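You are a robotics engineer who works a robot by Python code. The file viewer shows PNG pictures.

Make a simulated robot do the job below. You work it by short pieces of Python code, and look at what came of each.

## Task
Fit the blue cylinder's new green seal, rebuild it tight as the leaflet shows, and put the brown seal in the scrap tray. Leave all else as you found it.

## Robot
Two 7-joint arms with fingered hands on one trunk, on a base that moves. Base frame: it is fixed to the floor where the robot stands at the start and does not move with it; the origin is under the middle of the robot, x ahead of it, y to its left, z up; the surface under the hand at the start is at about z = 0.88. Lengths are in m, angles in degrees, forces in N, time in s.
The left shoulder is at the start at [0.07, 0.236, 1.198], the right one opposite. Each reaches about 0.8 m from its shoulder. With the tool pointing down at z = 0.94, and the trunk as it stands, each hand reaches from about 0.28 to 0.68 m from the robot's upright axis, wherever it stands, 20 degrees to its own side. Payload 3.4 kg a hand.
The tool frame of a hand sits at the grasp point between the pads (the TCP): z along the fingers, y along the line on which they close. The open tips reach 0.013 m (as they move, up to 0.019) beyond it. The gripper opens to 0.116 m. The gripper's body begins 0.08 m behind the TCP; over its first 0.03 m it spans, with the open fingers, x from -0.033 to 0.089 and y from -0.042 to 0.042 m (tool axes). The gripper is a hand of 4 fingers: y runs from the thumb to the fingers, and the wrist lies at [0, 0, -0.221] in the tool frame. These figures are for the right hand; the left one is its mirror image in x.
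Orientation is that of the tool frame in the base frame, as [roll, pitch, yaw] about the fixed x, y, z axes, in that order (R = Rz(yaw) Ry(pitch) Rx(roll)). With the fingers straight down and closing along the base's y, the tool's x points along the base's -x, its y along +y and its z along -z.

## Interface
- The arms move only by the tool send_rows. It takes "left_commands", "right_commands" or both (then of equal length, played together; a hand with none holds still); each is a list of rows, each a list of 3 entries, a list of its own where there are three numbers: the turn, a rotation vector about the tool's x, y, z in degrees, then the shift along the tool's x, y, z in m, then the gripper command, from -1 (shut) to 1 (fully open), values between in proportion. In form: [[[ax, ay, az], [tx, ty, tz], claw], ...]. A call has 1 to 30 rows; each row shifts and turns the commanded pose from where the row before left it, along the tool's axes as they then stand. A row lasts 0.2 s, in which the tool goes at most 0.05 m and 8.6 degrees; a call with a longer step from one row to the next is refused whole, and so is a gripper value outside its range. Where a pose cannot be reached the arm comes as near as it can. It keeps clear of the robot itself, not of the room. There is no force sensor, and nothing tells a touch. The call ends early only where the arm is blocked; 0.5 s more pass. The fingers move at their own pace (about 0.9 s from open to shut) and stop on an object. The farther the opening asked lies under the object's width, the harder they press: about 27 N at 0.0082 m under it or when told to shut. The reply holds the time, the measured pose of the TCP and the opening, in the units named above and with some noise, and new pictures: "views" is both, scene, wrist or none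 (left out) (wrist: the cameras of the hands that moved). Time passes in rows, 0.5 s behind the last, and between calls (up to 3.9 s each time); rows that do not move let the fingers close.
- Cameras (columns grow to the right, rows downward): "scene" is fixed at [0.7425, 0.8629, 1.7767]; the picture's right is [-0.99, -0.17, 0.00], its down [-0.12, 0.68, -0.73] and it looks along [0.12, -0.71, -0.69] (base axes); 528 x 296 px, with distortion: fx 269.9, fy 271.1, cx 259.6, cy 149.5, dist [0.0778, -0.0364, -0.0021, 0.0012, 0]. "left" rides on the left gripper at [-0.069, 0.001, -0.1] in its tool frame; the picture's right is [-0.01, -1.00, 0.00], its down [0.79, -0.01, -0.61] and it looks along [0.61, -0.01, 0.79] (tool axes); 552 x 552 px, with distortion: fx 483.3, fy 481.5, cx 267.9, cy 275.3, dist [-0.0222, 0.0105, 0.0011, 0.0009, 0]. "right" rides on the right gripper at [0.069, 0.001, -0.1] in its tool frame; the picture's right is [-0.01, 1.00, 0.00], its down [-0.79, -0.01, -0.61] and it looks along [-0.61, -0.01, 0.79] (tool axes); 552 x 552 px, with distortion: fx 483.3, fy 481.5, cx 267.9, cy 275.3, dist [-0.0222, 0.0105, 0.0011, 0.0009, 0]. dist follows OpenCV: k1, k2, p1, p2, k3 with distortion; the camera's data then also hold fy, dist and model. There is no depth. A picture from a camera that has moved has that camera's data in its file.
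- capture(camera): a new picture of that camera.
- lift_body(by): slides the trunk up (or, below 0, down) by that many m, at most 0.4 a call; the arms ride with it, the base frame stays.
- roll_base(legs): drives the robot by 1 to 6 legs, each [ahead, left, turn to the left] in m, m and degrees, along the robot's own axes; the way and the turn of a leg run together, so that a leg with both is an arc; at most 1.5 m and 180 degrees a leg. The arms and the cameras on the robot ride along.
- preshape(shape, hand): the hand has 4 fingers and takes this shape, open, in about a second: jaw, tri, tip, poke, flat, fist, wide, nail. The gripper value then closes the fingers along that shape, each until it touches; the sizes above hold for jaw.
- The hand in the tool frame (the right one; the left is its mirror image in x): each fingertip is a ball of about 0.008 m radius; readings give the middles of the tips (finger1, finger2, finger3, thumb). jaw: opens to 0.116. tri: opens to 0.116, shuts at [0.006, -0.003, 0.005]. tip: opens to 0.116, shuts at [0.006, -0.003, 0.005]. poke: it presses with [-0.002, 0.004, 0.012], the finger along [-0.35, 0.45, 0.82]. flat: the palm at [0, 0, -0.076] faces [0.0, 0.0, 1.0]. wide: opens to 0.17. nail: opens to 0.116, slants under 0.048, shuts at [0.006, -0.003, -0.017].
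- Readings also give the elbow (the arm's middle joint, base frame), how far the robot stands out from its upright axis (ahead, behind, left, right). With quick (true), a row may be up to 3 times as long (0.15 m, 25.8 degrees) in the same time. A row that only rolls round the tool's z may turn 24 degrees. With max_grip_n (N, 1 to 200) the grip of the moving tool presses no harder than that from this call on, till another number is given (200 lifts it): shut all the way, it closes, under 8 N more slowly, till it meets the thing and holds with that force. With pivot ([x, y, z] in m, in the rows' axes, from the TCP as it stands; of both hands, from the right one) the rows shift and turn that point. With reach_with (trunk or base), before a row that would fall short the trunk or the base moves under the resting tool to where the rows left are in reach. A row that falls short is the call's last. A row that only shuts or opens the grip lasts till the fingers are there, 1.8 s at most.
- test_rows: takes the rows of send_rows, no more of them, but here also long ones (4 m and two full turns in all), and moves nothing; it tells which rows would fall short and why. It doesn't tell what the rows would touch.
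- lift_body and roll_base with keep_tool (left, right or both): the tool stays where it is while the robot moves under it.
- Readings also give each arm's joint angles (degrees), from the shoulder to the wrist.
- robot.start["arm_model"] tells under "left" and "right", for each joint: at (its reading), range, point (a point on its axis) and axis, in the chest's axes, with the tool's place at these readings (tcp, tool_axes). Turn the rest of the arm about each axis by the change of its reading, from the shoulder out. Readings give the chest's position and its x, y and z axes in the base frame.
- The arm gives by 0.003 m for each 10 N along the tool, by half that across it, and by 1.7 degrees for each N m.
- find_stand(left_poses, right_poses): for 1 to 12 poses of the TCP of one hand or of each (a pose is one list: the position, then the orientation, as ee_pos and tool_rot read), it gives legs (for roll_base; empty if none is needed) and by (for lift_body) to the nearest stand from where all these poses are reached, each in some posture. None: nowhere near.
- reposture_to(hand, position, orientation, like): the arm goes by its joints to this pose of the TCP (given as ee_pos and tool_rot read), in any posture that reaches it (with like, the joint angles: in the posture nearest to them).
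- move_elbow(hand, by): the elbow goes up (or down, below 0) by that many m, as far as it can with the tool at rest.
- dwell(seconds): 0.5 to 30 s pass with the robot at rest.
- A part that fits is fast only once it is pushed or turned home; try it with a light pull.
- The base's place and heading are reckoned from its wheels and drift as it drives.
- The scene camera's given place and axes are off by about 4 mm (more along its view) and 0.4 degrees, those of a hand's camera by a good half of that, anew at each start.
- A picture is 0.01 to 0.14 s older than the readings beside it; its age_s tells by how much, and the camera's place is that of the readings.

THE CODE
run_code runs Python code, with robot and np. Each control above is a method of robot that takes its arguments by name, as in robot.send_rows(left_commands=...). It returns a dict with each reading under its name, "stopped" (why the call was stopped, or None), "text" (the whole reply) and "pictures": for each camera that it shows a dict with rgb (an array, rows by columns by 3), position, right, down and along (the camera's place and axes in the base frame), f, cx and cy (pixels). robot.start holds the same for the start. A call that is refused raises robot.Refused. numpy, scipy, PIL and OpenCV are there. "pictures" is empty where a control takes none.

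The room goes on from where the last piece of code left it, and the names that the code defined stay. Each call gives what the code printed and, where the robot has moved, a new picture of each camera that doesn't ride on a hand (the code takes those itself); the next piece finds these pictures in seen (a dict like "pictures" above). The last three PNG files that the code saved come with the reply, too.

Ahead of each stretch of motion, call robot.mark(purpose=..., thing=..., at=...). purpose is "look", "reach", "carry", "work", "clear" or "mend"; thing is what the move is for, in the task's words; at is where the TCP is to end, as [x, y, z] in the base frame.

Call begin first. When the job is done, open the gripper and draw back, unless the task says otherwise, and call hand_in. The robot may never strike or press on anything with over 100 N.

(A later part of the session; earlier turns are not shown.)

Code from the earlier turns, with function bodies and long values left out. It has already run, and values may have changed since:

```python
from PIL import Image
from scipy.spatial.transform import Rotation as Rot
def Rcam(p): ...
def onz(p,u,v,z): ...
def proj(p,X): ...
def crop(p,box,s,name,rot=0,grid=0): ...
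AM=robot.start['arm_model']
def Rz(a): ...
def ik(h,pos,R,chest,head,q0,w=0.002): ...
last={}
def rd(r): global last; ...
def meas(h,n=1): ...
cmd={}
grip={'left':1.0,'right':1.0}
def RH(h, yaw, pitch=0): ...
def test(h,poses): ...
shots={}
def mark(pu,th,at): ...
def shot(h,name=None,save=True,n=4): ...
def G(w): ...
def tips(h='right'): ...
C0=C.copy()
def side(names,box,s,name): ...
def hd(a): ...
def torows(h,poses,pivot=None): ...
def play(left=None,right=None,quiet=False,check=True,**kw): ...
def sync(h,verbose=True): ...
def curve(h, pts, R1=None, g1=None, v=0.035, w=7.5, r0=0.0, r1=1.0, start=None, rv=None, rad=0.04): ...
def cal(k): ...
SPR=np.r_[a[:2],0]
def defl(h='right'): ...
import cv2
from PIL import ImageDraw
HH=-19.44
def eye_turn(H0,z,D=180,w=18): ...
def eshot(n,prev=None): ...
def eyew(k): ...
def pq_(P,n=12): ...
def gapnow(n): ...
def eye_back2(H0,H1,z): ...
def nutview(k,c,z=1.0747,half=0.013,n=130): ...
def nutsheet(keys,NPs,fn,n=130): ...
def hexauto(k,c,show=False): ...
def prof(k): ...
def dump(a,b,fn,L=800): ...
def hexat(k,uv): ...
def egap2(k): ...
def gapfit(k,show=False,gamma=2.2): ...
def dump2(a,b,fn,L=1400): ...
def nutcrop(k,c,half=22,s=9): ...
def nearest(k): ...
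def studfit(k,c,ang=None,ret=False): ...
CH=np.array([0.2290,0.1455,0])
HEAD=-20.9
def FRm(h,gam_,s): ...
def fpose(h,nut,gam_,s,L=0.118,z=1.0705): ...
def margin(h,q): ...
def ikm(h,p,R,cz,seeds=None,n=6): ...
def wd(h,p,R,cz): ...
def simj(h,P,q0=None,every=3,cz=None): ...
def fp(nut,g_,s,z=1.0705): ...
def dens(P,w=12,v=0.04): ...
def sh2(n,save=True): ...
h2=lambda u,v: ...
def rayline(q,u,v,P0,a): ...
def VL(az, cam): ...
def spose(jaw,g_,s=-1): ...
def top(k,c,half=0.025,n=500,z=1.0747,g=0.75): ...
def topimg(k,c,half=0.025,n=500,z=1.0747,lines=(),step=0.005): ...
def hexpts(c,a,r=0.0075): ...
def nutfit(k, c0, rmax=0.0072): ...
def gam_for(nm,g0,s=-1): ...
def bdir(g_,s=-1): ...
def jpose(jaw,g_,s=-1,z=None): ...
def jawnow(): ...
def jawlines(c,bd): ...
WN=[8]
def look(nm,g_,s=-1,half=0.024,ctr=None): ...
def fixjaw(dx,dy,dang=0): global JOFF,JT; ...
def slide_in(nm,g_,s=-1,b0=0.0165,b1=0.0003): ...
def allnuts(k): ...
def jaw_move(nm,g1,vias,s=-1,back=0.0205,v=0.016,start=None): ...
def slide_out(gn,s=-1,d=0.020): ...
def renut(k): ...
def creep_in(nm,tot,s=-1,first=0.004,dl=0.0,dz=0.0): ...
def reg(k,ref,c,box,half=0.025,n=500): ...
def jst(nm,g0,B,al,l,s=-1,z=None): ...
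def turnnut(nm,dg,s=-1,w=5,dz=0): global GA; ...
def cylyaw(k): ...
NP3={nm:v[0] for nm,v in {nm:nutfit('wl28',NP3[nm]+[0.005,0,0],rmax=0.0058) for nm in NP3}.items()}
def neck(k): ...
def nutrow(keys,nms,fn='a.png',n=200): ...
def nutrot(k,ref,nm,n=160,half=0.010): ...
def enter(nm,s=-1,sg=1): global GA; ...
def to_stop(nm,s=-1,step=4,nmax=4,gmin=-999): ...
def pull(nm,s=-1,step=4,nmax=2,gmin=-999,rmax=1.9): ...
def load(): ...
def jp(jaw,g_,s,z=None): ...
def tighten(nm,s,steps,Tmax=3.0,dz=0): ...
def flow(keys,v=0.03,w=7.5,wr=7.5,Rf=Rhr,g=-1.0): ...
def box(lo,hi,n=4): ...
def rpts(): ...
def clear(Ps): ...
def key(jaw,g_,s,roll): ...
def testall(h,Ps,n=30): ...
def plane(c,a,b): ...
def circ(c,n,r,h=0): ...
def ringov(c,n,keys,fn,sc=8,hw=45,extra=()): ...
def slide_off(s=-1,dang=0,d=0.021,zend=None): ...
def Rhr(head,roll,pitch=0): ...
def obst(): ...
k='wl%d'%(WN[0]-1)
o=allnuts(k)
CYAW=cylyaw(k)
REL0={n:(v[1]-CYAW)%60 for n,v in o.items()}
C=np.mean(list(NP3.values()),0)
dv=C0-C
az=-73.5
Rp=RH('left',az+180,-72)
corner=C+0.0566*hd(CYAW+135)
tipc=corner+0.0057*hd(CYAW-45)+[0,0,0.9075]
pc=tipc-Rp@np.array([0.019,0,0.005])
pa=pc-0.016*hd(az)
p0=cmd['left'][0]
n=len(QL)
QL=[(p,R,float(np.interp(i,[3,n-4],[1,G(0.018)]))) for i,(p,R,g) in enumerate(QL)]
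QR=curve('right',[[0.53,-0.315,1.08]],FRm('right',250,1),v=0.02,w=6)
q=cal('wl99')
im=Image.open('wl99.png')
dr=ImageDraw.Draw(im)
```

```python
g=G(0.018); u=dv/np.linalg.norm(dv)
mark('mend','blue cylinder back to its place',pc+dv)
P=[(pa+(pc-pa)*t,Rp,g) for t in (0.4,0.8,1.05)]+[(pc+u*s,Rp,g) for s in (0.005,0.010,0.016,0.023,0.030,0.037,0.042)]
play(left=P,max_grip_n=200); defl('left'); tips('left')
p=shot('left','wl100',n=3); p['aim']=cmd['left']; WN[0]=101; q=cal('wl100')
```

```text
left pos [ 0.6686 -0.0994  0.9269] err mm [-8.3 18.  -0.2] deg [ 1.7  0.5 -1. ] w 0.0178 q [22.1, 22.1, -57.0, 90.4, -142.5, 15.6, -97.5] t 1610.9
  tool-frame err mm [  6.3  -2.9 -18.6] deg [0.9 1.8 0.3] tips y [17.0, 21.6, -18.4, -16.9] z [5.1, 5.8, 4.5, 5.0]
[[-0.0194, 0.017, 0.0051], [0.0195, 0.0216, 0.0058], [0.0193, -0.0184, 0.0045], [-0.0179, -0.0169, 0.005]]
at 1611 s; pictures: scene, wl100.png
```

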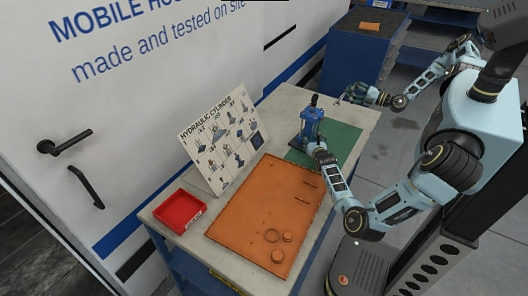

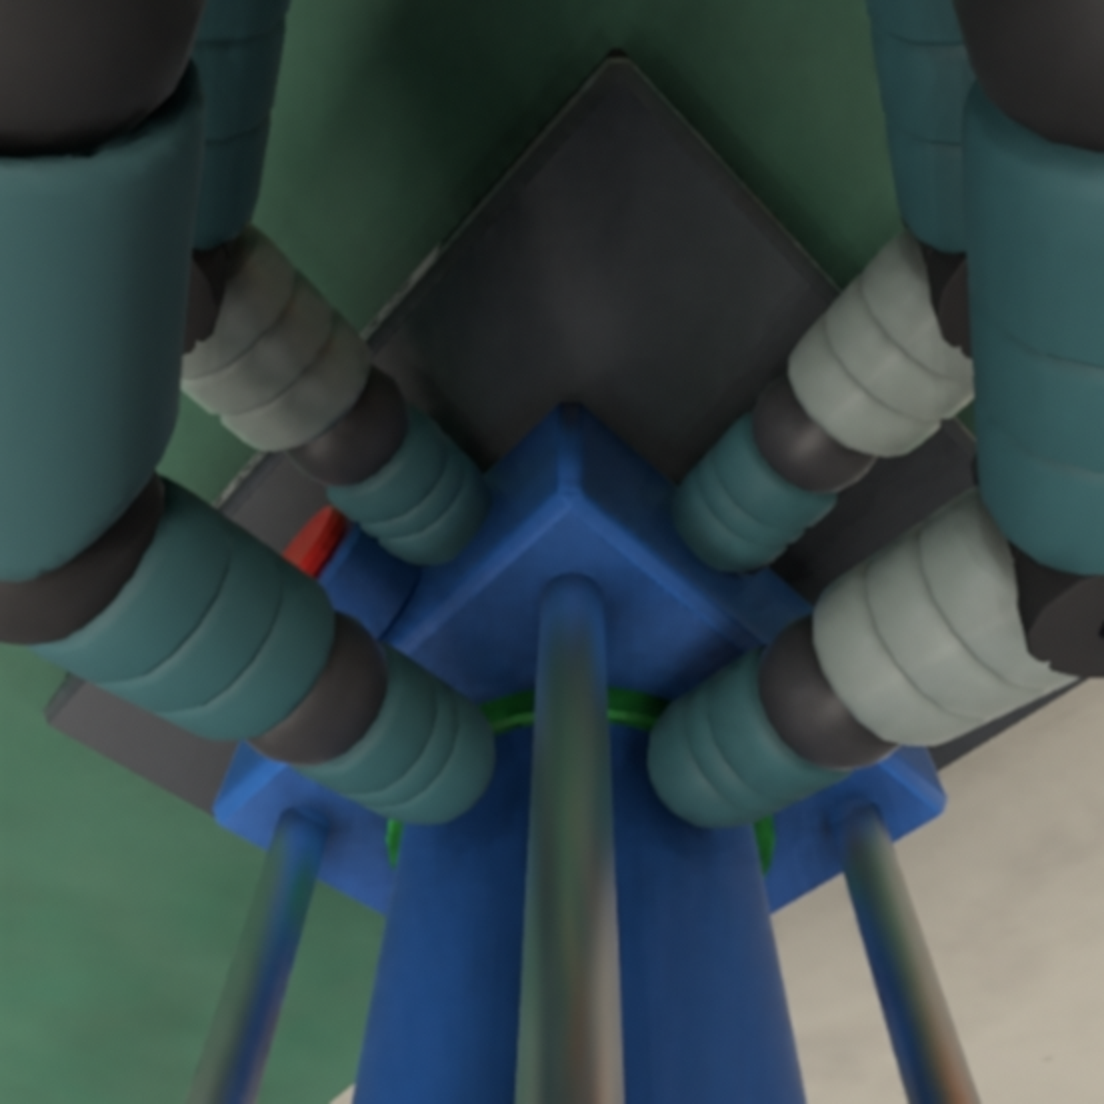

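```python
def cylpos(k,pts,z=0.9245):
    p=shots[k]; p.pop('aim',None); q=cal(k); a,b,c=[onz(q,*h2(*x),z) for x in pts]; m=0.5*(a+b)
    print('width',np.linalg.norm(a-b).round(4),'centre',m.round(4),'corner',c.round(4),'yaw %.1f'%(np.degrees(np.arctan2(*(b-a)[1::-1]))-45),'to go',((C0-m)[:2]*1000).round(1)); return m
cylpos('wl99',[(233,888),(897,905),(575,650)]); m=cylpos('wl100',[(214,812),(946,800),(571,497)])
print(last['chest position'],last['text'].split('robot x')[1][:50])
```

```text
width 0.1104 centre [ 0.6755 -0.1244  0.9245] corner [ 0.6614 -0.0725  0.9245] yaw -30.2 to go [ 28.6 -80.5]
width 0.1106 centre [ 0.6803 -0.1382  0.9245] corner [ 0.6647 -0.0867  0.9245] yaw -27.4 to go [ 23.8 -66.7]
[0.2245, 0.1549, 1.2875] , y, heading: [0.2262, 0.1476, -20.5]
stands out:
at 1611 s; pictures: none, as the robot has not moved
```

```python
def raw(h,P,**kw):
    r=rd(robot.send_rows(**{h+'_commands':torows(h,P)},**kw)); print('stopped',r['stopped'],[l for l in r['text'].split('\n') if not l.startswith(('time_s','left_','right_','trunk travel','robot x','stands out','chest ')) and 'joints allow' not in l])
    if r['stopped']: sync(h)
    else: cmd[h]=P[-1][:2]; grip[h]=P[-1][2]
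    defl(h); return r
rest=(C0-m)*[1,1,0]; p0=cmd['left'][0].copy(); L_=np.linalg.norm(rest)
ss=np.r_[0.003,np.linspace(0.008,L_-0.003,13),L_]
raw('left',[(p0+rest/L_*s,Rp,g) for s in ss])
p=shot('left','wl101',n=3); WN[0]=102
```

```text
stopped stopped in row 11 (left hand): the arm was blocked; the commanded pose is now the measured one ['stopped in row 11 (left hand): the arm was blocked; the commanded pose is now the measured one']
sync left drift [ 10.3 -24.6  -3. ] [ 2.08  0.77 -0.62] meas-aim [-2.9  6.1  3.7]
  tool-frame err mm [-1.2 -1.2 -7.5] deg [0.  0.4 0.1] tips y [17.0, 17.9, -22.8, -16.9] z [5.1, 5.9, 7.2, 5.0]
at 1614 s; pictures: scene, wl101.png
```

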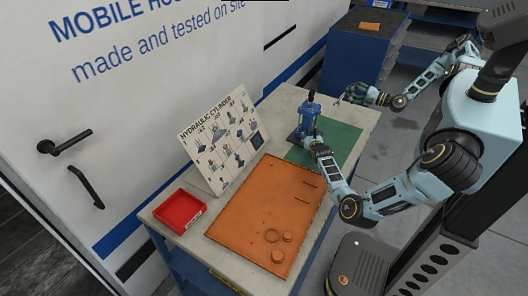

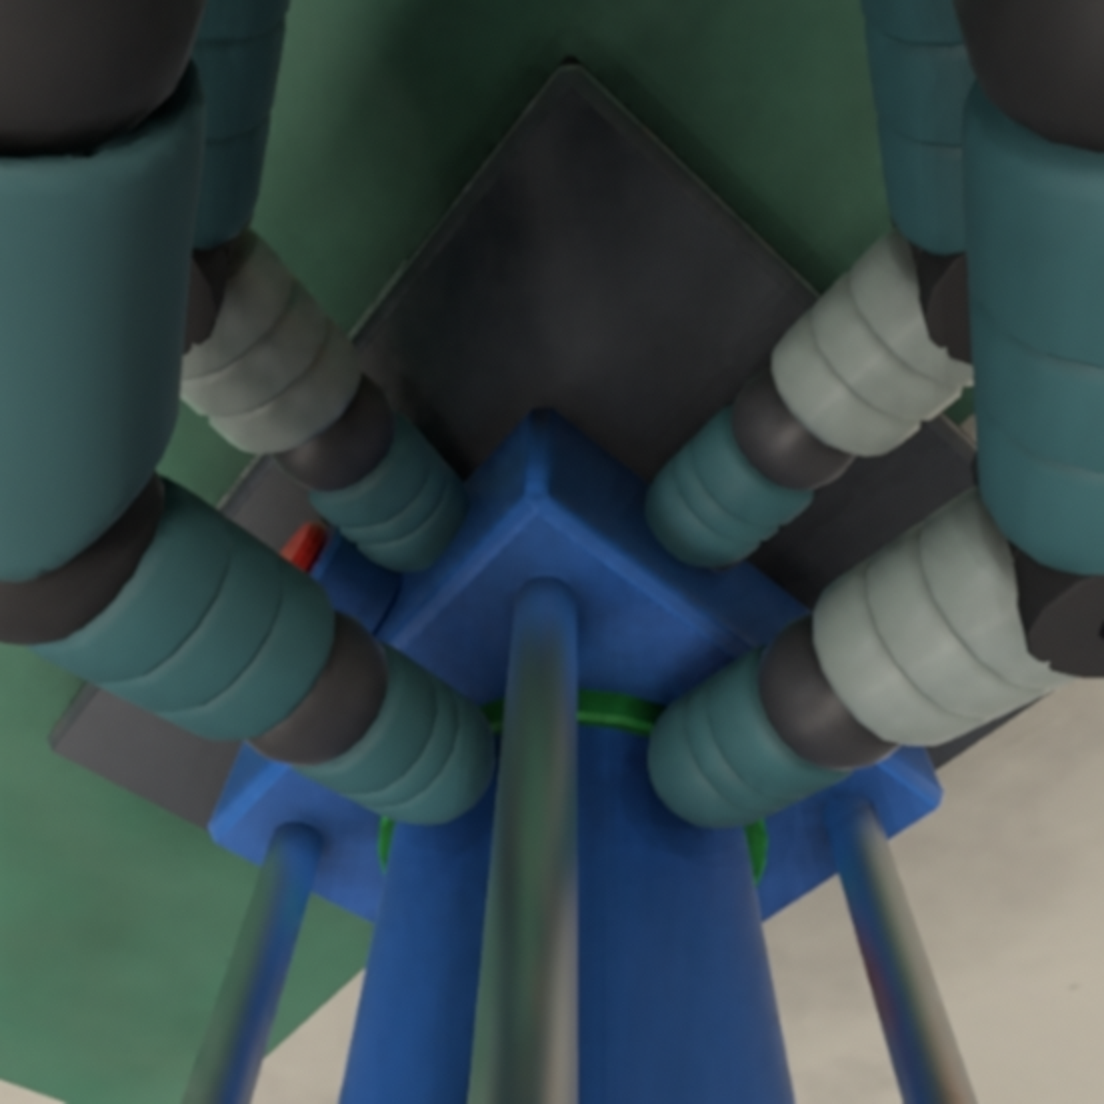

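```python
m=cylpos('wl101',[(209,830),(942,797),(538,500)])
print(last['chest position'],last['text'].split('robot x')[1][:50],meas('left')[0],cmd['left'][0])
p=shot('scene','s_m7',n=6,save=False)
print([k for k in shots if k.startswith('s')][:10])
S0=robot.start['pictures']['scene']
a=Image.fromarray(S0['rgb']).crop((260,80,370,190)).resize((770,770),Image.BICUBIC); b=Image.fromarray(p['rgb']).crop((260,80,370,190)).resize((770,770),Image.BICUBIC)
Image.fromarray(np.hstack([a,b])).save('a.png')
```

```text
width 0.1109 centre [ 0.695  -0.1764  0.9245] corner [ 0.6764 -0.1254  0.9245] yaw -24.8 to go [  9.1 -28.5]
[0.2254, 0.1506, 1.2863] , y, heading: [0.2263, 0.1473, -20.6]
stands out:  [ 0.6843 -0.136   0.9278] [ 0.68722328 -0.14206756  0.92406699]
['seal_now', 'scene_now', 'seal2', 'seal3', 'seal4', 'seal5', 'sc', 'sp1', 'sp2', 'sp3']
at 1614 s; pictures: a.png
```

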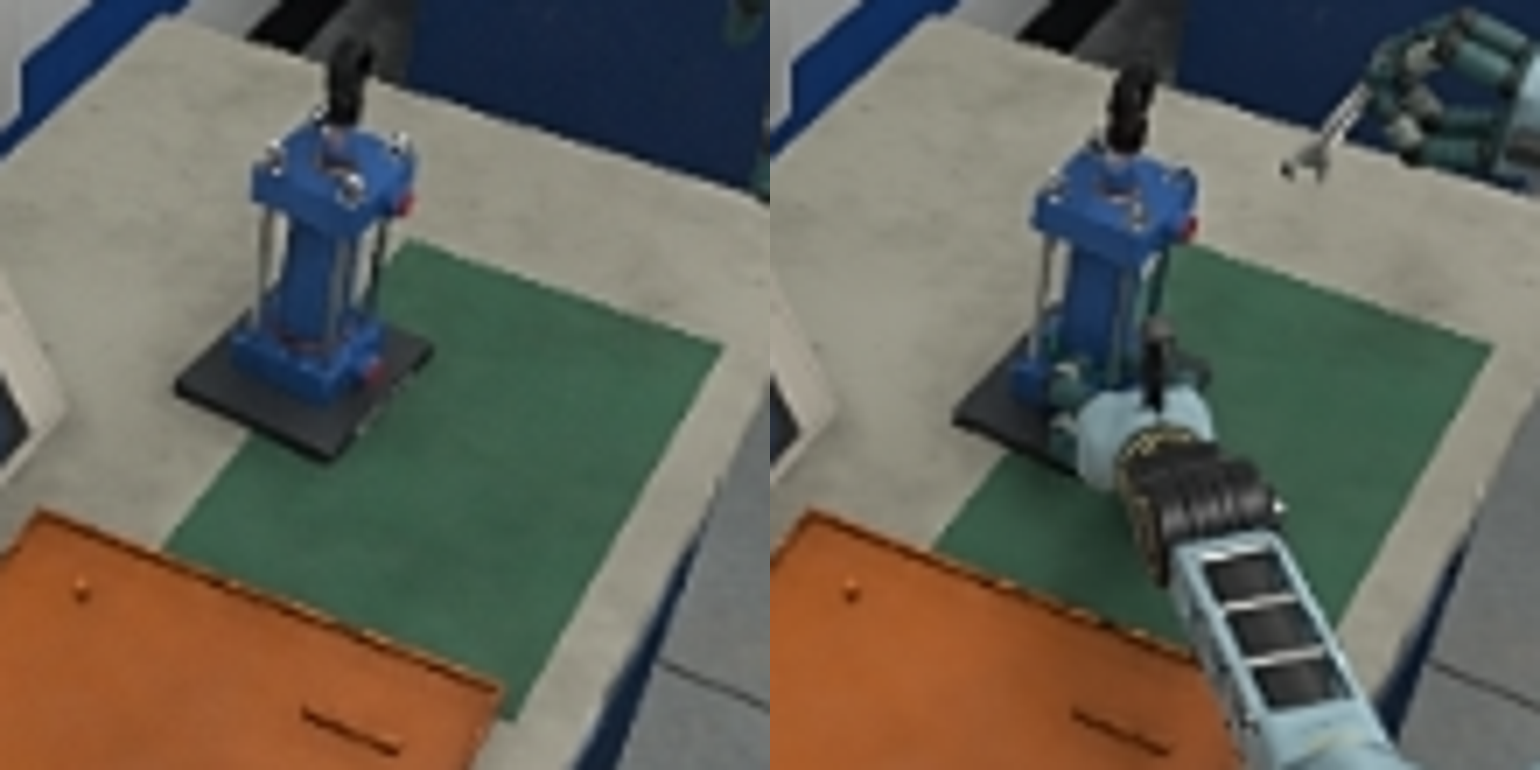

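```python
S=dict(S0); print(onz(S,260+333/7-0.5,80+160/7-0.5,1.0635),onz(p,260+(1115-770)/7-0.5,80+192/7-0.5,1.0635))
p0,R0=cmd['left']; p0=p0.copy(); u=hd(-73); g=G(0.018)
ss=np.r_[0.004,0.008,np.arange(0.011,0.0355,0.003)]
raw('left',[(p0+u*s+[0,0,0.003*min(1,s/0.01)],R0,g) for s in ss])
p=shot('left','wl102',n=3); WN[0]=103
```

```text
[ 0.70710027 -0.22982485  1.0635    ] [ 0.69761743 -0.19405395  1.0635    ]
stopped None []
  tool-frame err mm [  7.6  -0.4 -18.5] deg [-0.2  1.6  0.1] tips y [17.0, 19.5, -20.1, -16.9] z [5.1, 5.6, 4.1, 5.0]
at 1617 s; pictures: scene, wl102.png
```

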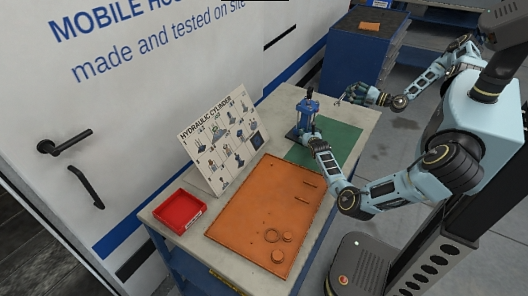

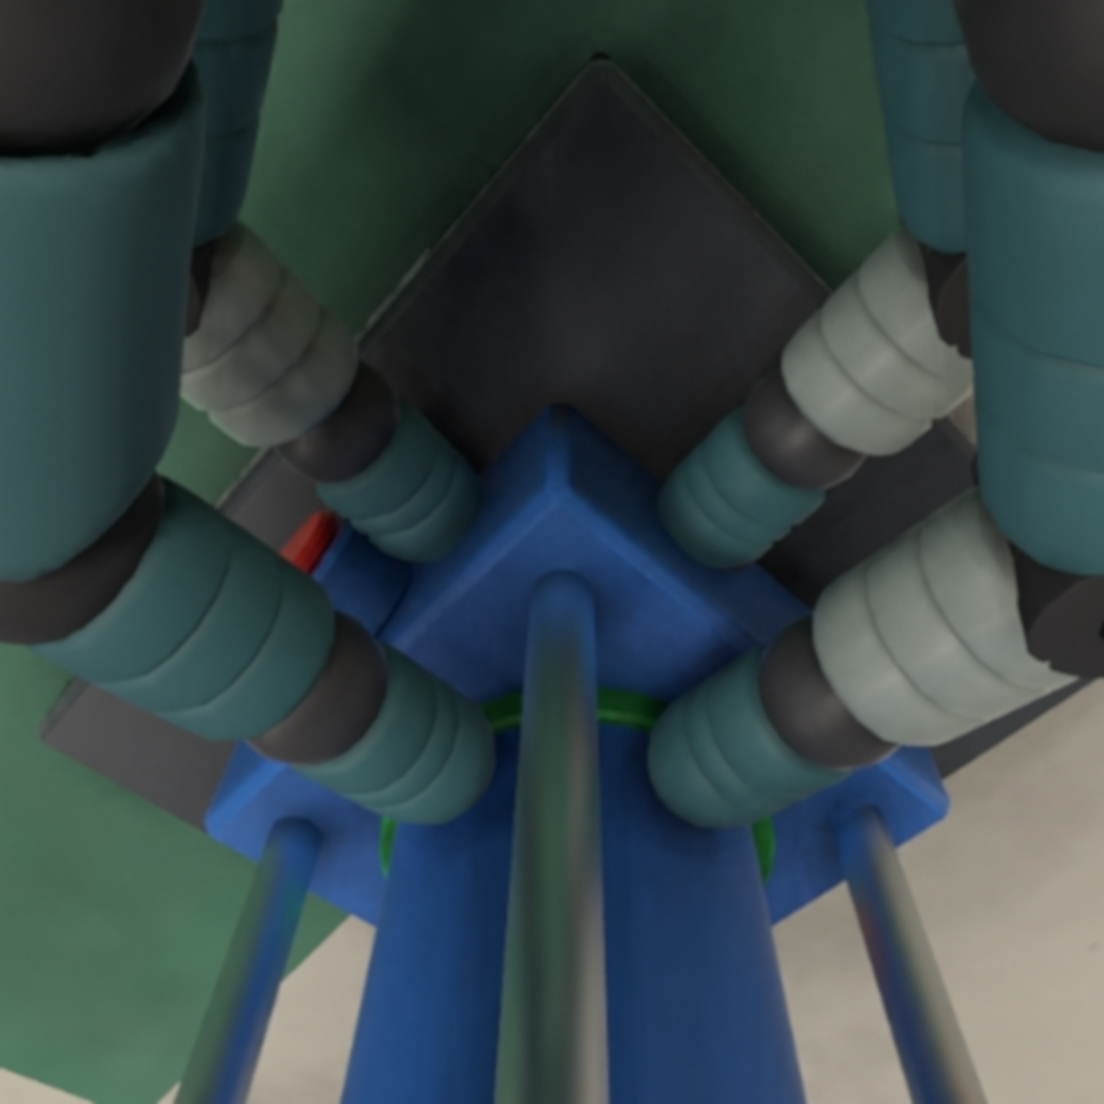

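```python
m=cylpos('wl102',[(206,825),(949,803),(557,495)])
p=shot('scene','s_m8',n=6,save=False)
a=S0['rgb'].astype(np.float32).mean(2); b=p['rgb'].astype(np.float32).mean(2)
A_=S0['rgb'].astype(np.float32); B_=p['rgb'].astype(np.float32)
t=A_[85:116,295:320]; r=cv2.matchTemplate(cv2.resize(B_[78:130,288:330],None,fx=8,fy=8,interpolation=cv2.INTER_CUBIC),cv2.resize(t,None,fx=8,fy=8,interpolation=cv2.INTER_CUBIC),cv2.TM_CCOEFF_NORMED); _,mx,_,loc=cv2.minMaxLoc(r); du,dv_=288+loc[0]/8-295,78+loc[1]/8-85
print(mx,du,dv_,(onz(S,307+du,102+dv_,1.07)-onz(S,307,102,1.07)).round(4))
Image.fromarray(np.hstack([Image.fromarray(x).crop((260,80,370,190)).resize((770,770),Image.BICUBIC) for x in (S0['rgb'],p['rgb'])])).save('a.png')
```

```text
width 0.1107 centre [ 0.7027 -0.1945  0.9245] corner [ 0.6858 -0.1436  0.9245] yaw -25.9 to go [  1.4 -10.4]
0.9239237308502197 0.125 0.625 [-0.0008  0.005   0.    ]
at 1617 s; pictures: a.png
```

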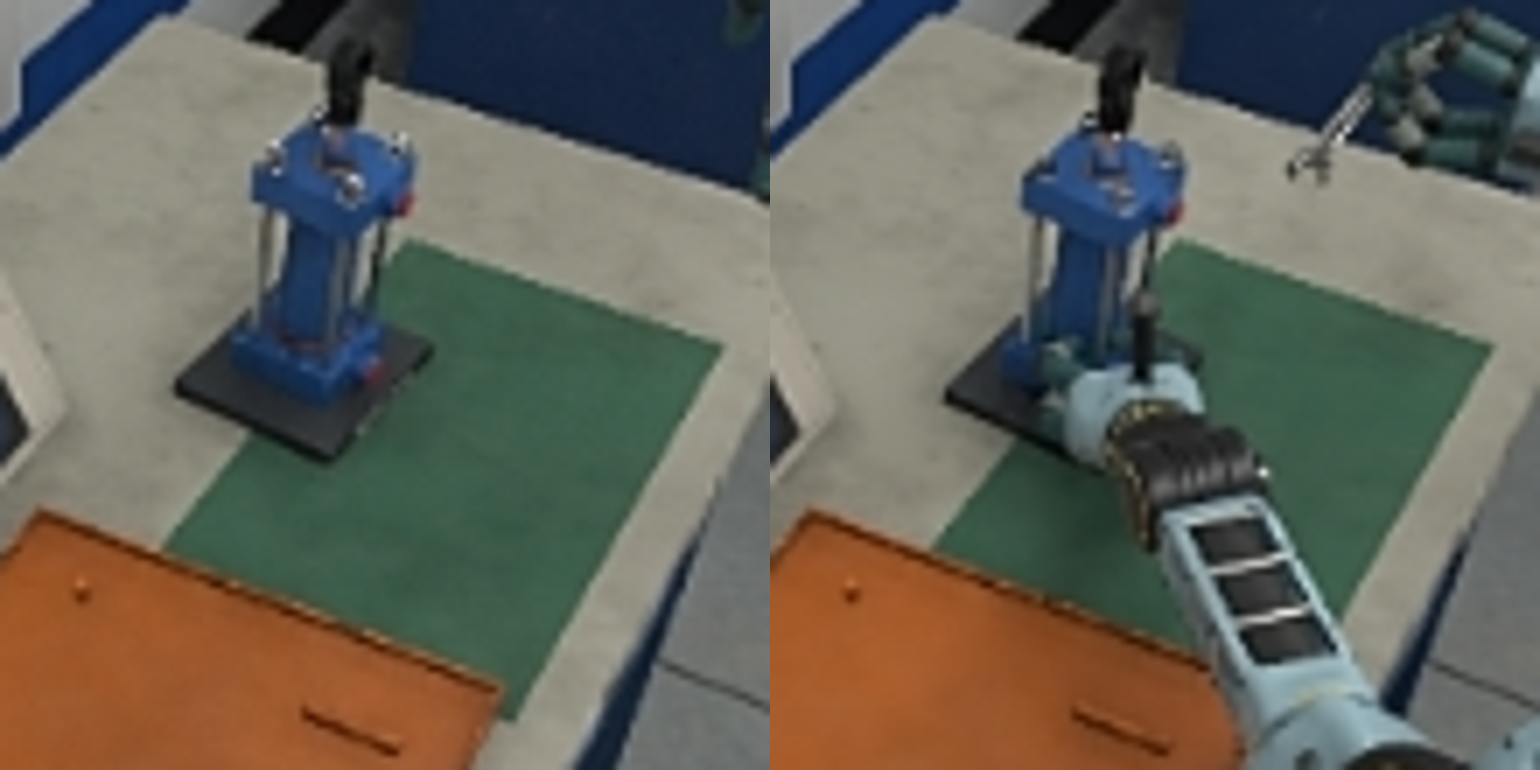

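```python
C=np.array([0.7027,-0.1955,0]); p0,R0=cmd['left']; p0=p0.copy(); b=-hd(az)
Pb=[(p0+b*s,R0,g) for s in (0.006,0.018,0.034,0.052)]
pl,Rl=VL(-58,(0.7007,-0.2035,1.28)); pb=Pb[-1][0]
QL=curve('left',[pb+b*0.03+[0,0,0.012],pb+b*0.04+[0,0,0.13],pl+0.08*hd(118)+[0,0,0.006],pl],Rl,v=0.036,w=6,r0=0.2,r1=0.9,rad=0.04,start=Pb[-1])
n=len(QL); QL=[(p,R,float(np.interp(i,[2,n-5],[g,1]))) for i,(p,R,_) in enumerate(QL)]
for p,R,gg in QL: print(p.round(3),round(gg,2))
testall('left',Pb+QL)
mark('clear','blue cylinder',pb); raw('left',Pb)
mark('look','the four nuts after the push',pl); play(left=QL)
for n in NP3: NP3[n]=C+0.0416*hd(-25.9+{'FL':45,'NL':135,'NR':225,'FR':315}[n])
k='wl103'; sh2(103,save=False); WN[0]=104
o=allnuts(k)
for n in NP3: NP3[n]=o[n][0]
o=allnuts(k); CYAW=cylyaw(k); C=np.mean([v[0] for v in o.values()],0); print(CYAW,C)
print({n:round((v[1]-CYAW-REL0[n]+30)%60-30,1) for n,v in o.items()})
topimg(k,C,0.06,1000,lines=[(hexpts(v[0],(REL0[n]+CYAW)),'red') for n,v in o.items()]).save('a.png')
```

```text
[ 0.68  -0.117  0.931] -0.69
[ 0.675 -0.1    0.945] -0.69
[ 0.673 -0.094  0.978] -0.69
[ 0.672 -0.091  1.011] -0.35
[ 0.672 -0.091  1.045] -0.01
[ 0.67  -0.098  1.077] 0.32
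[ 0.669 -0.112  1.108] 0.66
[ 0.667 -0.127  1.138] 1.0
[ 0.673 -0.15   1.159] 1.0
[ 0.688 -0.18   1.161] 1.0
[ 0.699 -0.201  1.159] 1.0
[ 0.703 -0.21   1.159] 1.0
every row is in reach
left fingertips at the last pose, as now bent (base frame): [[0.727, -0.216, 1.166], [0.714, -0.189, 1.143], [0.68, -0.209, 1.143], [0.698, -0.233, 1.165]]
stopped None []
  tool-frame err mm [1.3 0.7 0.6] deg [-0.1  0.2  0. ] tips y [17.0, 12.7, -12.6, -16.9] z [5.1, 3.6, 3.9, 5.0]
left pos [ 0.7033 -0.2104  1.1584] err mm [-0.  -0.8 -0.3] deg [ 0.3 -0.2 -0.1] w 0.116 q [72.8, -9.0, -57.7, 69.7, -138.8, 81.2, -62.9] t 1621.1
    NR 48.8 (+1.0,-1.0) NL 20.9 (+1.4,-1.3) FL 19.8 (+1.2,-1.4) FR 58.1 (+0.6,-0.7)
    mat corner px [ 8.63 -4.99]
    NR 48.7 (+0.0,+0.0) NL 20.9 (+0.1,-0.1) FL 19.9 (+0.1,-0.3) FR 58.0 (+0.0,-0.0)
    mat corner px [ 8.63 -4.99]
-26.36921636919262 [ 0.70379004 -0.19671701  0.        ]
{'NR': np.float64(0.4), 'NL': np.float64(1.8), 'FL': np.float64(-2.5), 'FR': np.float64(-1.9)}
at 1621 s; pictures: scene, a.png
```

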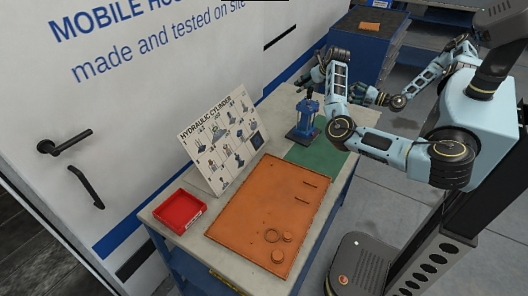

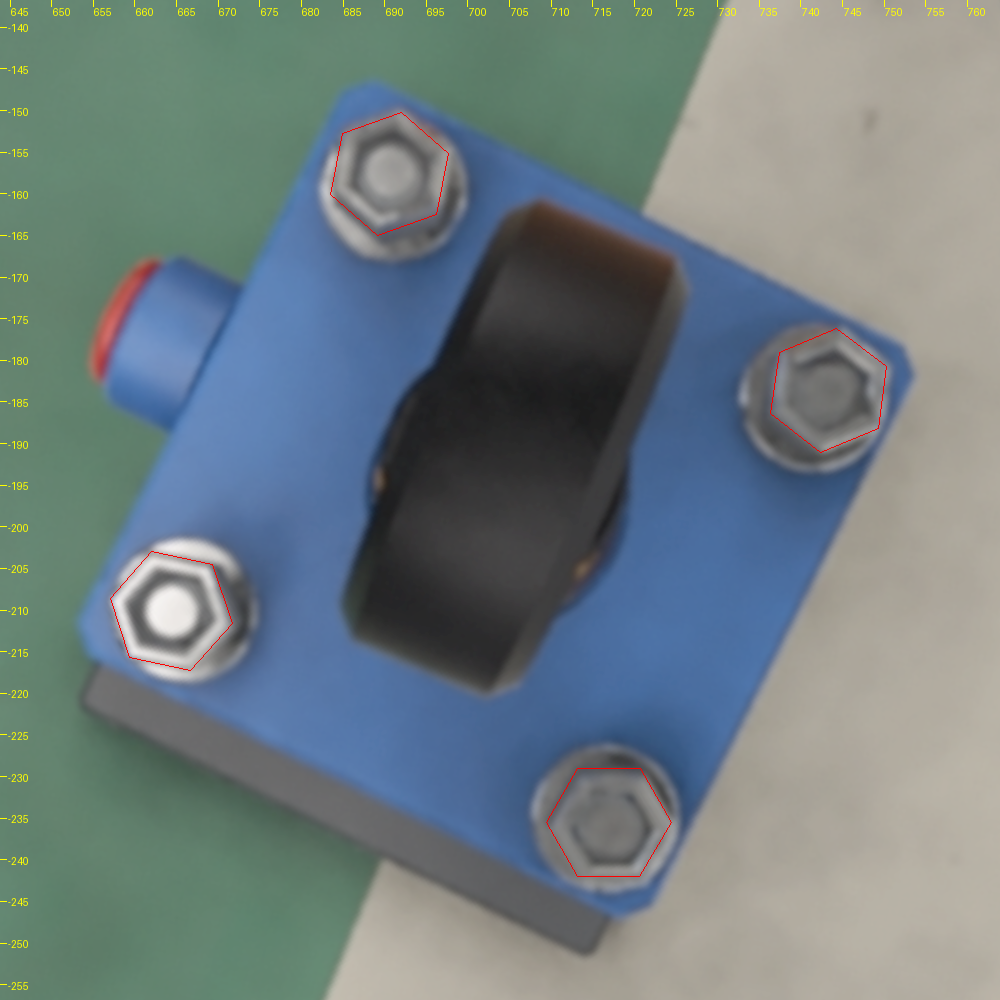

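```python
ks=[k for k,p in shots.items() if p.get('hand')=='left' and 'tips' in p and p['tips'][0][2]<-0.004]
for k in ks:
    p=shots[k]; print(k,p['tcp'].round(4),p['R'][:,2].round(2),round(np.degrees(np.arctan2(p['R'][1,0],p['R'][0,0]))),np.round(np.array(p['tips'])[:,1:]*1000,1).tolist())
```

```text
l29 [0.8595 0.4326 0.9718] [ 0.  0. -1.] -19 [[23.2, -18.3], [22.6, -16.9], [-23.3, -17.2], [-22.6, -16.3]]
l30 [0.8921 0.4288 0.8967] [-0. -0. -1.] -19 [[18.9, -17.4], [18.9, -16.9], [-18.8, -17.0], [-18.6, -17.3]]
l31 [0.8918 0.4284 0.8782] [ 0.    0.01 -1.  ] -19 [[18.9, -17.4], [18.9, -16.9], [-19.4, -17.7], [-19.2, -17.6]]
l32 [0.8923 0.4285 0.8782] [ 0.  0. -1.] -19 [[12.0, -17.5], [11.9, -16.6], [-11.9, -16.9], [-14.2, -17.1]]
l33 [0.8932 0.4294 0.9101] [-0.  0. -1.] -20 [[9.2, -19.0], [10.0, -18.4], [-10.9, -18.7], [-9.8, -17.4]]
l34 [0.6689 0.1621 0.9154] [ 0.  0. -1.] -109 [[10.2, -17.8], [6.8, -19.6], [-6.9, -20.0], [-9.8, -17.4]]
l35 [0.6705 0.1689 0.8928] [ 0.  0. -1.] -109 [[10.2, -17.8], [6.8, -19.6], [-6.9, -20.0], [-9.8, -19.3]]
l36 [0.6704 0.1694 0.889 ] [ 0.  0. -1.] -109 [[7.0, -19.0], [6.0, -19.9], [-6.9, -20.0], [-6.6, -19.8]]
l37 [0.6699 0.1691 0.9309] [ 0.  0. -1.] -109 [[19.1, -17.2], [19.6, -18.1], [-19.2, -16.6], [-18.8, -15.7]]
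l38 [0.7737 0.383  0.9995] [ 0.03 -0.34 -0.94] -85 [[37.8, -6.1], [37.8, -7.2], [-37.6, -7.6], [-38.6, -5.5]]
wl1 [0.7512 0.0882 0.911 ] [ 0.  0. -1.] -48 [[23.4, -17.3], [22.1, -17.8], [-23.7, -17.4], [-23.3, -16.8]]
wl2 [0.7576 0.0961 0.8779] [-0.  0. -1.] -45 [[19.6, -17.4], [20.1, -17.5], [-19.6, -17.1], [-20.0, -16.6]]
wl3 [0.7556 0.0954 0.9527] [-0.  0. -1.] -45 [[10.2, -17.9], [9.9, -18.1], [-9.5, -17.9], [-10.4, -18.1]]
wl4 [0.7558 0.0957 0.9524] [-0.  0. -1.] -45 [[10.2, -17.9], [9.9, -18.1], [-10.4, -18.2], [-10.4, -18.1]]
wl5 [0.7556 0.0956 0.9525] [-0.  0. -1.] -45 [[10.2, -17.9], [9.9, -18.1], [-10.4, -18.2], [-9.6, -18.1]]
at 1621 s; pictures: none, as the robot has not moved
```

```python
side(['l31','l32','l33','l34'],(200,190,380,450),2,'a.png'); side(['wl2','wl3','wl5','l35'],(200,190,380,450),2,'b.png')
Image.fromarray(np.hstack([shots['l29']['rgb'],shots['l30']['rgb'],shots['l33']['rgb']])).save('c.png')
```

```text
at 1621 s; pictures: a.png, b.png, c.png
```

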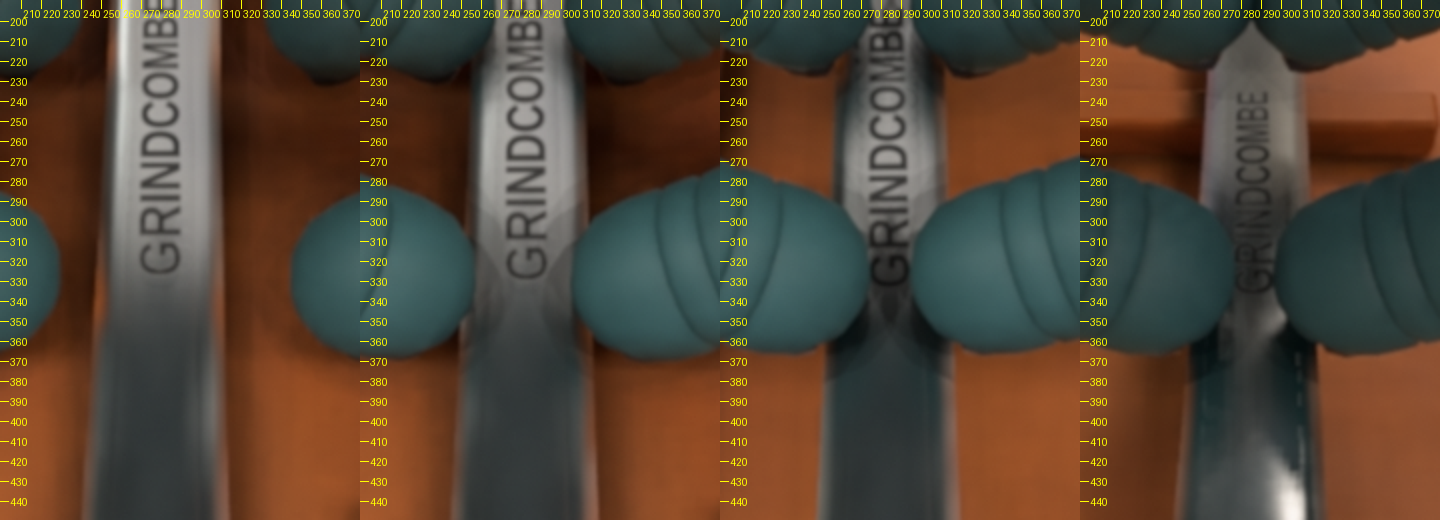

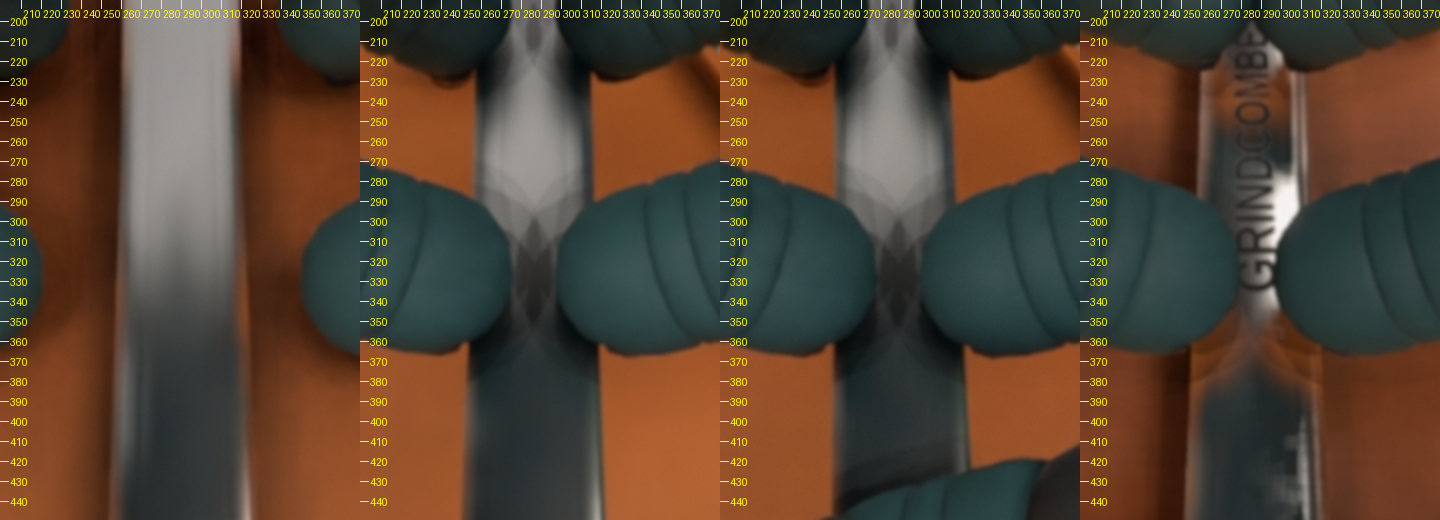

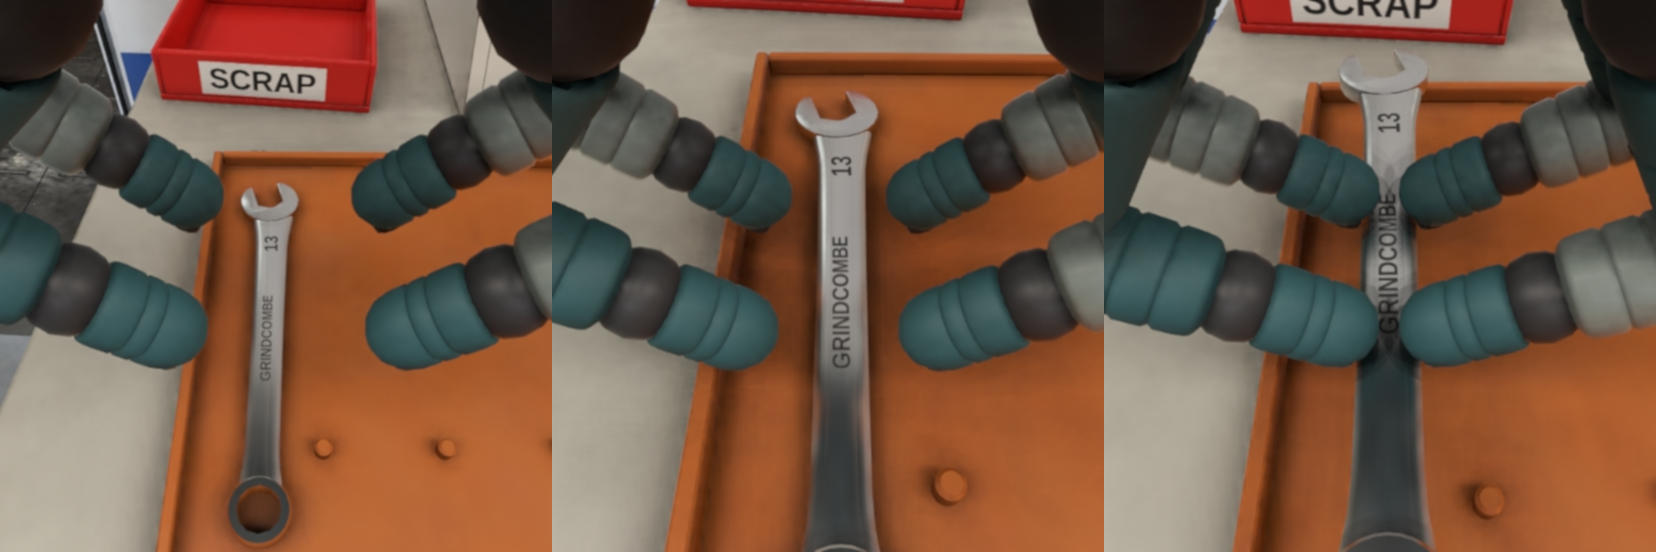

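```python
p=shot('scene','s_m9',n=6,save=False); S=p
Image.fromarray((255*(p['rgb']/255.)**0.7).astype(np.uint8)).resize((1584,888),Image.BICUBIC).save('a.png')
crop((255*(p['rgb']/255.)**0.6).astype(np.uint8),(270,170,430,296),7,'b.png',grid=10)
B0=np.array([0.2265,0.147,0]); 
def rob(X): return (Rz(20.7)@(np.array(X)-B0)).round(3)
for nm,X in dict(ring=SPR,seal=[0.7815,0.380,0],scrap=[1.147,0.335,0],cyl=C,leaf0=[0.871,-0.124,0],leaf1=[1.005,0.241,0]).items(): print(nm,rob(X))
print(last['text'].split('trunk travel')[1])
print([l for l in robot.start['text'].split('\n') if 'stands' in l or 'robot x' in l])
```

```text
ring [0.459 0.499 0.   ]
seal [0.437 0.414 0.   ]
scrap [0.795 0.501 0.   ]
cyl [ 0.568 -0.153  0.   ]
leaf0 [ 0.699 -0.026  0.   ]
leaf1 [0.695 0.363 0.   ]
 left (down, up): [-0.794, 0.146]
robot x, y, heading: [0.2262, 0.1476, -20.5]
stands out: [0.641, 0.263, 0.294, 0.579]
chest position: [0.2276, 0.1448, 1.2861]
chest axes: [[0.9341, -0.3569, -0.0024], [0.3569, 0.9341, 0.0018], [0.0016, -0.0026, 1.0]]
['robot x, y, heading: [0.0004, -0.0021, -0.1]', 'stands out: [0.606, 0.263, 0.292, 0.447]']
at 1621 s; pictures: a.png, b.png
```

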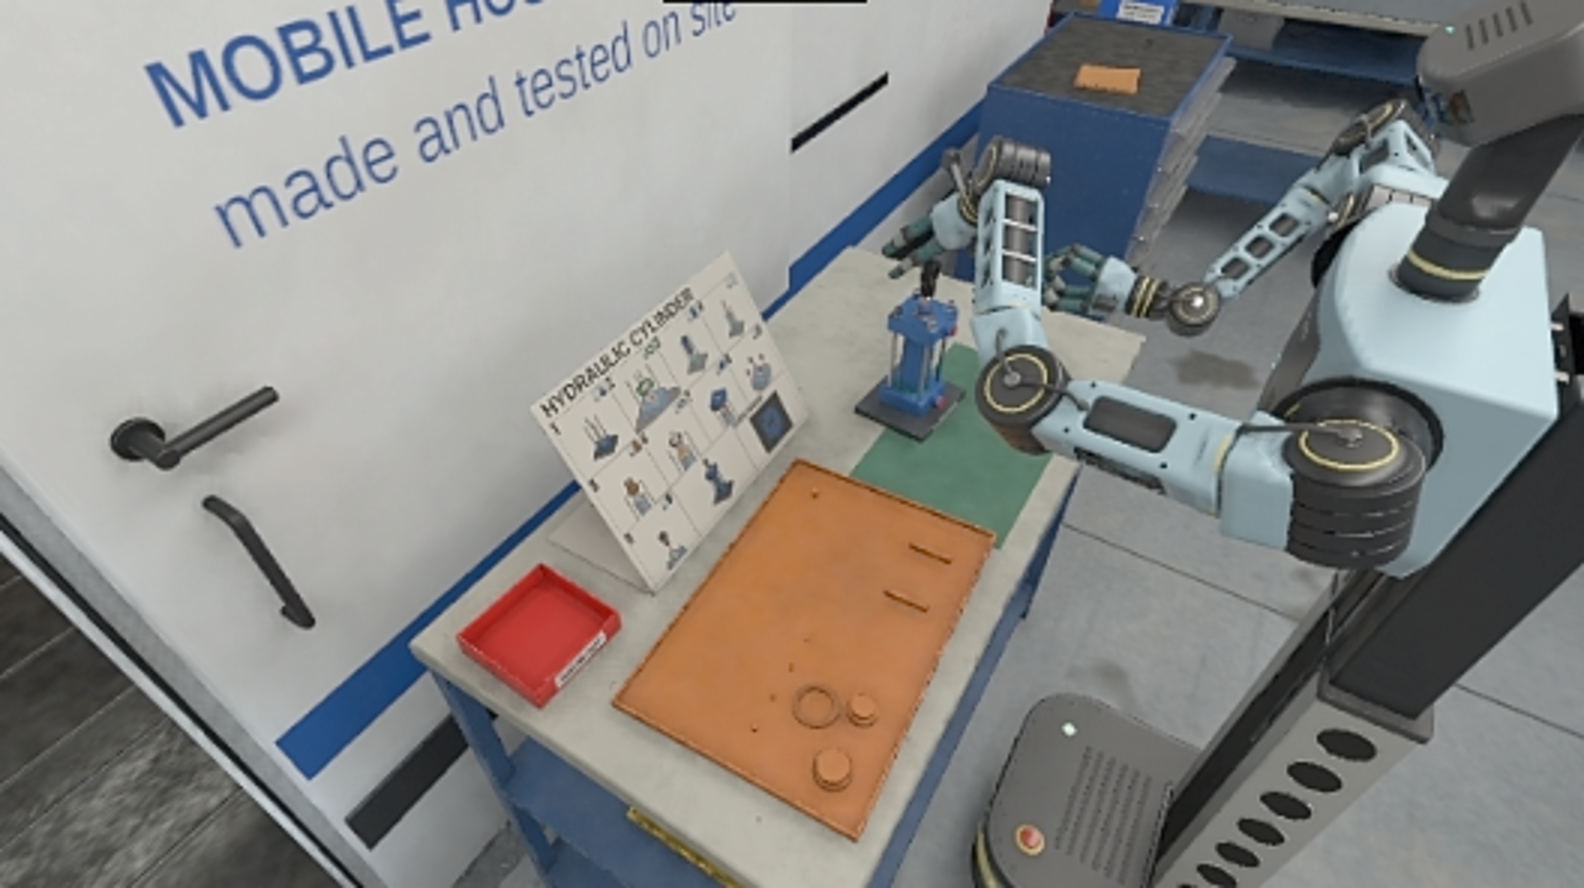

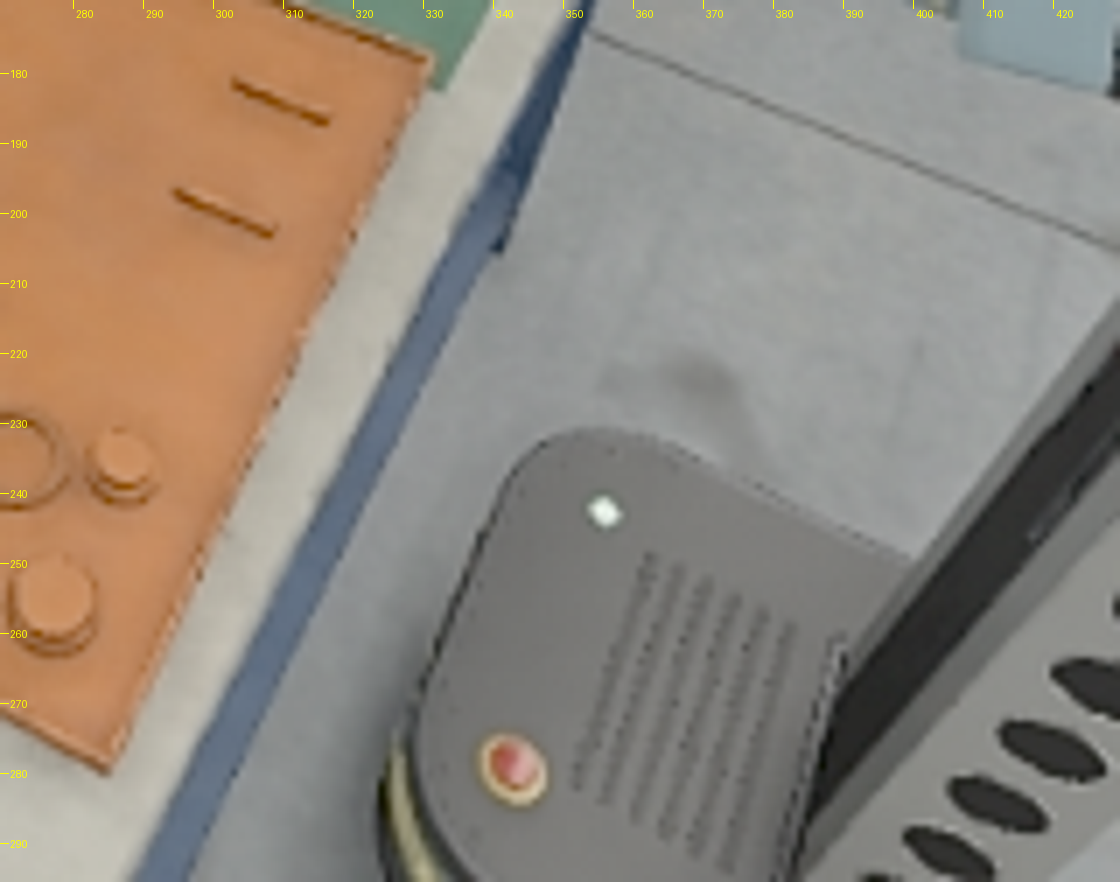

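```python
print('table edge',[rob(onz(S,u,v,0.8785)) for u,v in [(381,112),(343,192),(289,295)]],'leg',rob(onz(S,340.5,205,0.0)))
print('base front',[rob(onz(S,u,v,z)) for u,v,z in [(340,243,0.2),(331,265,0.2),(340,243,0.3),(331,265,0.3)]])
print('tray corners',[rob(onz(S,u,v,0.891)) for u,v in [(285,280),(204,233),(331,178)]])
hl=hd(HH+90); 
def Rplace(t,pitch=0): # right hand down, x from jaw to ring, wrist leaning left by t
    R=np.stack([hd(HH+180),hl,[0,0,-1]],1); return Rot.from_rotvec(-np.radians(t)*hd(HH)).as_matrix()@R
print(Rplace(28).round(2))
lo,hi=np.array(AM['right']['range']).T
def reachq(h,p,R,sh,cz,seeds):
    ch=CH+sh*hd(HEAD+90)+[0,0,cz]; out=[]
    for q0 in seeds:
        q,e,ea=ik(h,p,R,ch,HEAD,np.array(q0,float))
        if e<0.0005 and ea<0.3: out.append((round(margin(h,q)),q.round().astype(int).tolist()))
    return sorted(out,reverse=True)[:2]
pp=SPR+0.0185*hd(HH)+[0,0,0.897]
for sh in (0.4,0.45,0.5,0.55):
    for cz in (1.15,1.22,1.286): print(sh,cz,reachq('right',pp,Rplace(28),sh,cz,[[40,20,-70,70,-60,-70,-40],[40,20,-70,70,100,70,0],[60,10,-80,60,-100,-70,40],[50,20,-60,70,0,60,0]]))
FP=np.array([B0+Rz(-20.7)@np.array([a,l,0.1]) for a in (-0.2,0,0.2) for l in (0.4,0.6,0.8)])
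for k,p in shots.items():
    if 'hand' not in p: continue
    Xc=(FP-p['position'])@Rcam(p); ok=(Xc[:,2]>0.1)&(np.abs(Xc[:,0]/Xc[:,2])<0.45)&(np.abs(Xc[:,1]/Xc[:,2])<0.55)
    if ok.sum()>=4: print(k,ok.sum(),end='; ')
```

```text
table edge [array([ 0.283, -0.565,  0.878]), array([0.286, 0.08 , 0.878]), array([0.307, 0.545, 0.878])] leg [ 0.319 -0.542 -0.   ]
base front [array([ 0.224, -0.113,  0.2  ]), array([0.226, 0.045, 0.2  ]), array([ 0.224, -0.052,  0.3  ]), array([0.226, 0.096, 0.3  ])]
tray corners [array([0.335, 0.517, 0.891]), array([0.656, 0.521, 0.891]), array([0.352, 0.045, 0.891])]
[[-0.94  0.29 -0.16]
 [ 0.33  0.83 -0.44]
 [ 0.   -0.47 -0.88]]
0.4 1.15 []
0.4 1.22 []
0.4 1.286 []
0.45 1.15 []
0.45 1.22 []
0.45 1.286 []
0.5 1.15 [(3, [83, -9, -91, 59, -108, 112, 155]), (3, [82, -9, -90, 59, 71, -112, -25])]
0.5 1.22 [(11, [77, -11, -97, 53, -110, 104, 154]), (2, [64, -12, -76, 53, 44, -113, -32])]
0.5 1.286 [(6, [71, -17, -106, 40, -108, 94, 151]), (2, [49, -21, -54, 40, 9, -107, -44])]
0.55 1.15 [(5, [85, 3, -94, 72, -104, 110, 157])]
0.55 1.22 [(10, [76, 1, -96, 67, -112, 105, 156]), (2, [66, 0, -81, 67, 52, -113, -29])]
0.55 1.286 [(18, [71, -3, -101, 58, -114, 97, 154]), (3, [45, -8, -57, 58, 13, -112, -44])]
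l1 6; r11 9; r16 9; r19 9; r20 9; r21 9; r22 9; r23 9; r24 9; r25 7; r48 6; r49 6; r50 6; r51 6; r52 6; r53 6; r54 6; r55 6; r56 6; r57 6; r58 6; r67 6; r68 6; r78 5; r79 6; r80 9; r83 9; r95 5; r96 6; r97 6; r97b 6; r98 6; r99 6; r100 6; r101 6; r102 6; r106 6; ribs_placed 6; r107 7; r108 7; r109 7; r110 7; r111 7; r112 7; r113 7; r114 9; nut_NL 9; r126 7; r127 7; r128 7; r129 7; nut_FL 8; r131 9; n4 6; n5 6; n6 6; n7 6; m6 9; m7 9; m9 9; m10 9; o1 9; o6 9; o7 9; o8 9; q1 8; q2 7; q3 7; sp1 6; sp2 6; sp3 6; sp4 6; sp5 5; sp6 5; sp7 5; k11 4; k12 4; k28 5; k29 6; k30 6; er6 9; er7 9; er8 9; er9 9; er10 9; er26 8;
at 1621 s; pictures: none, as the robot has not moved
```

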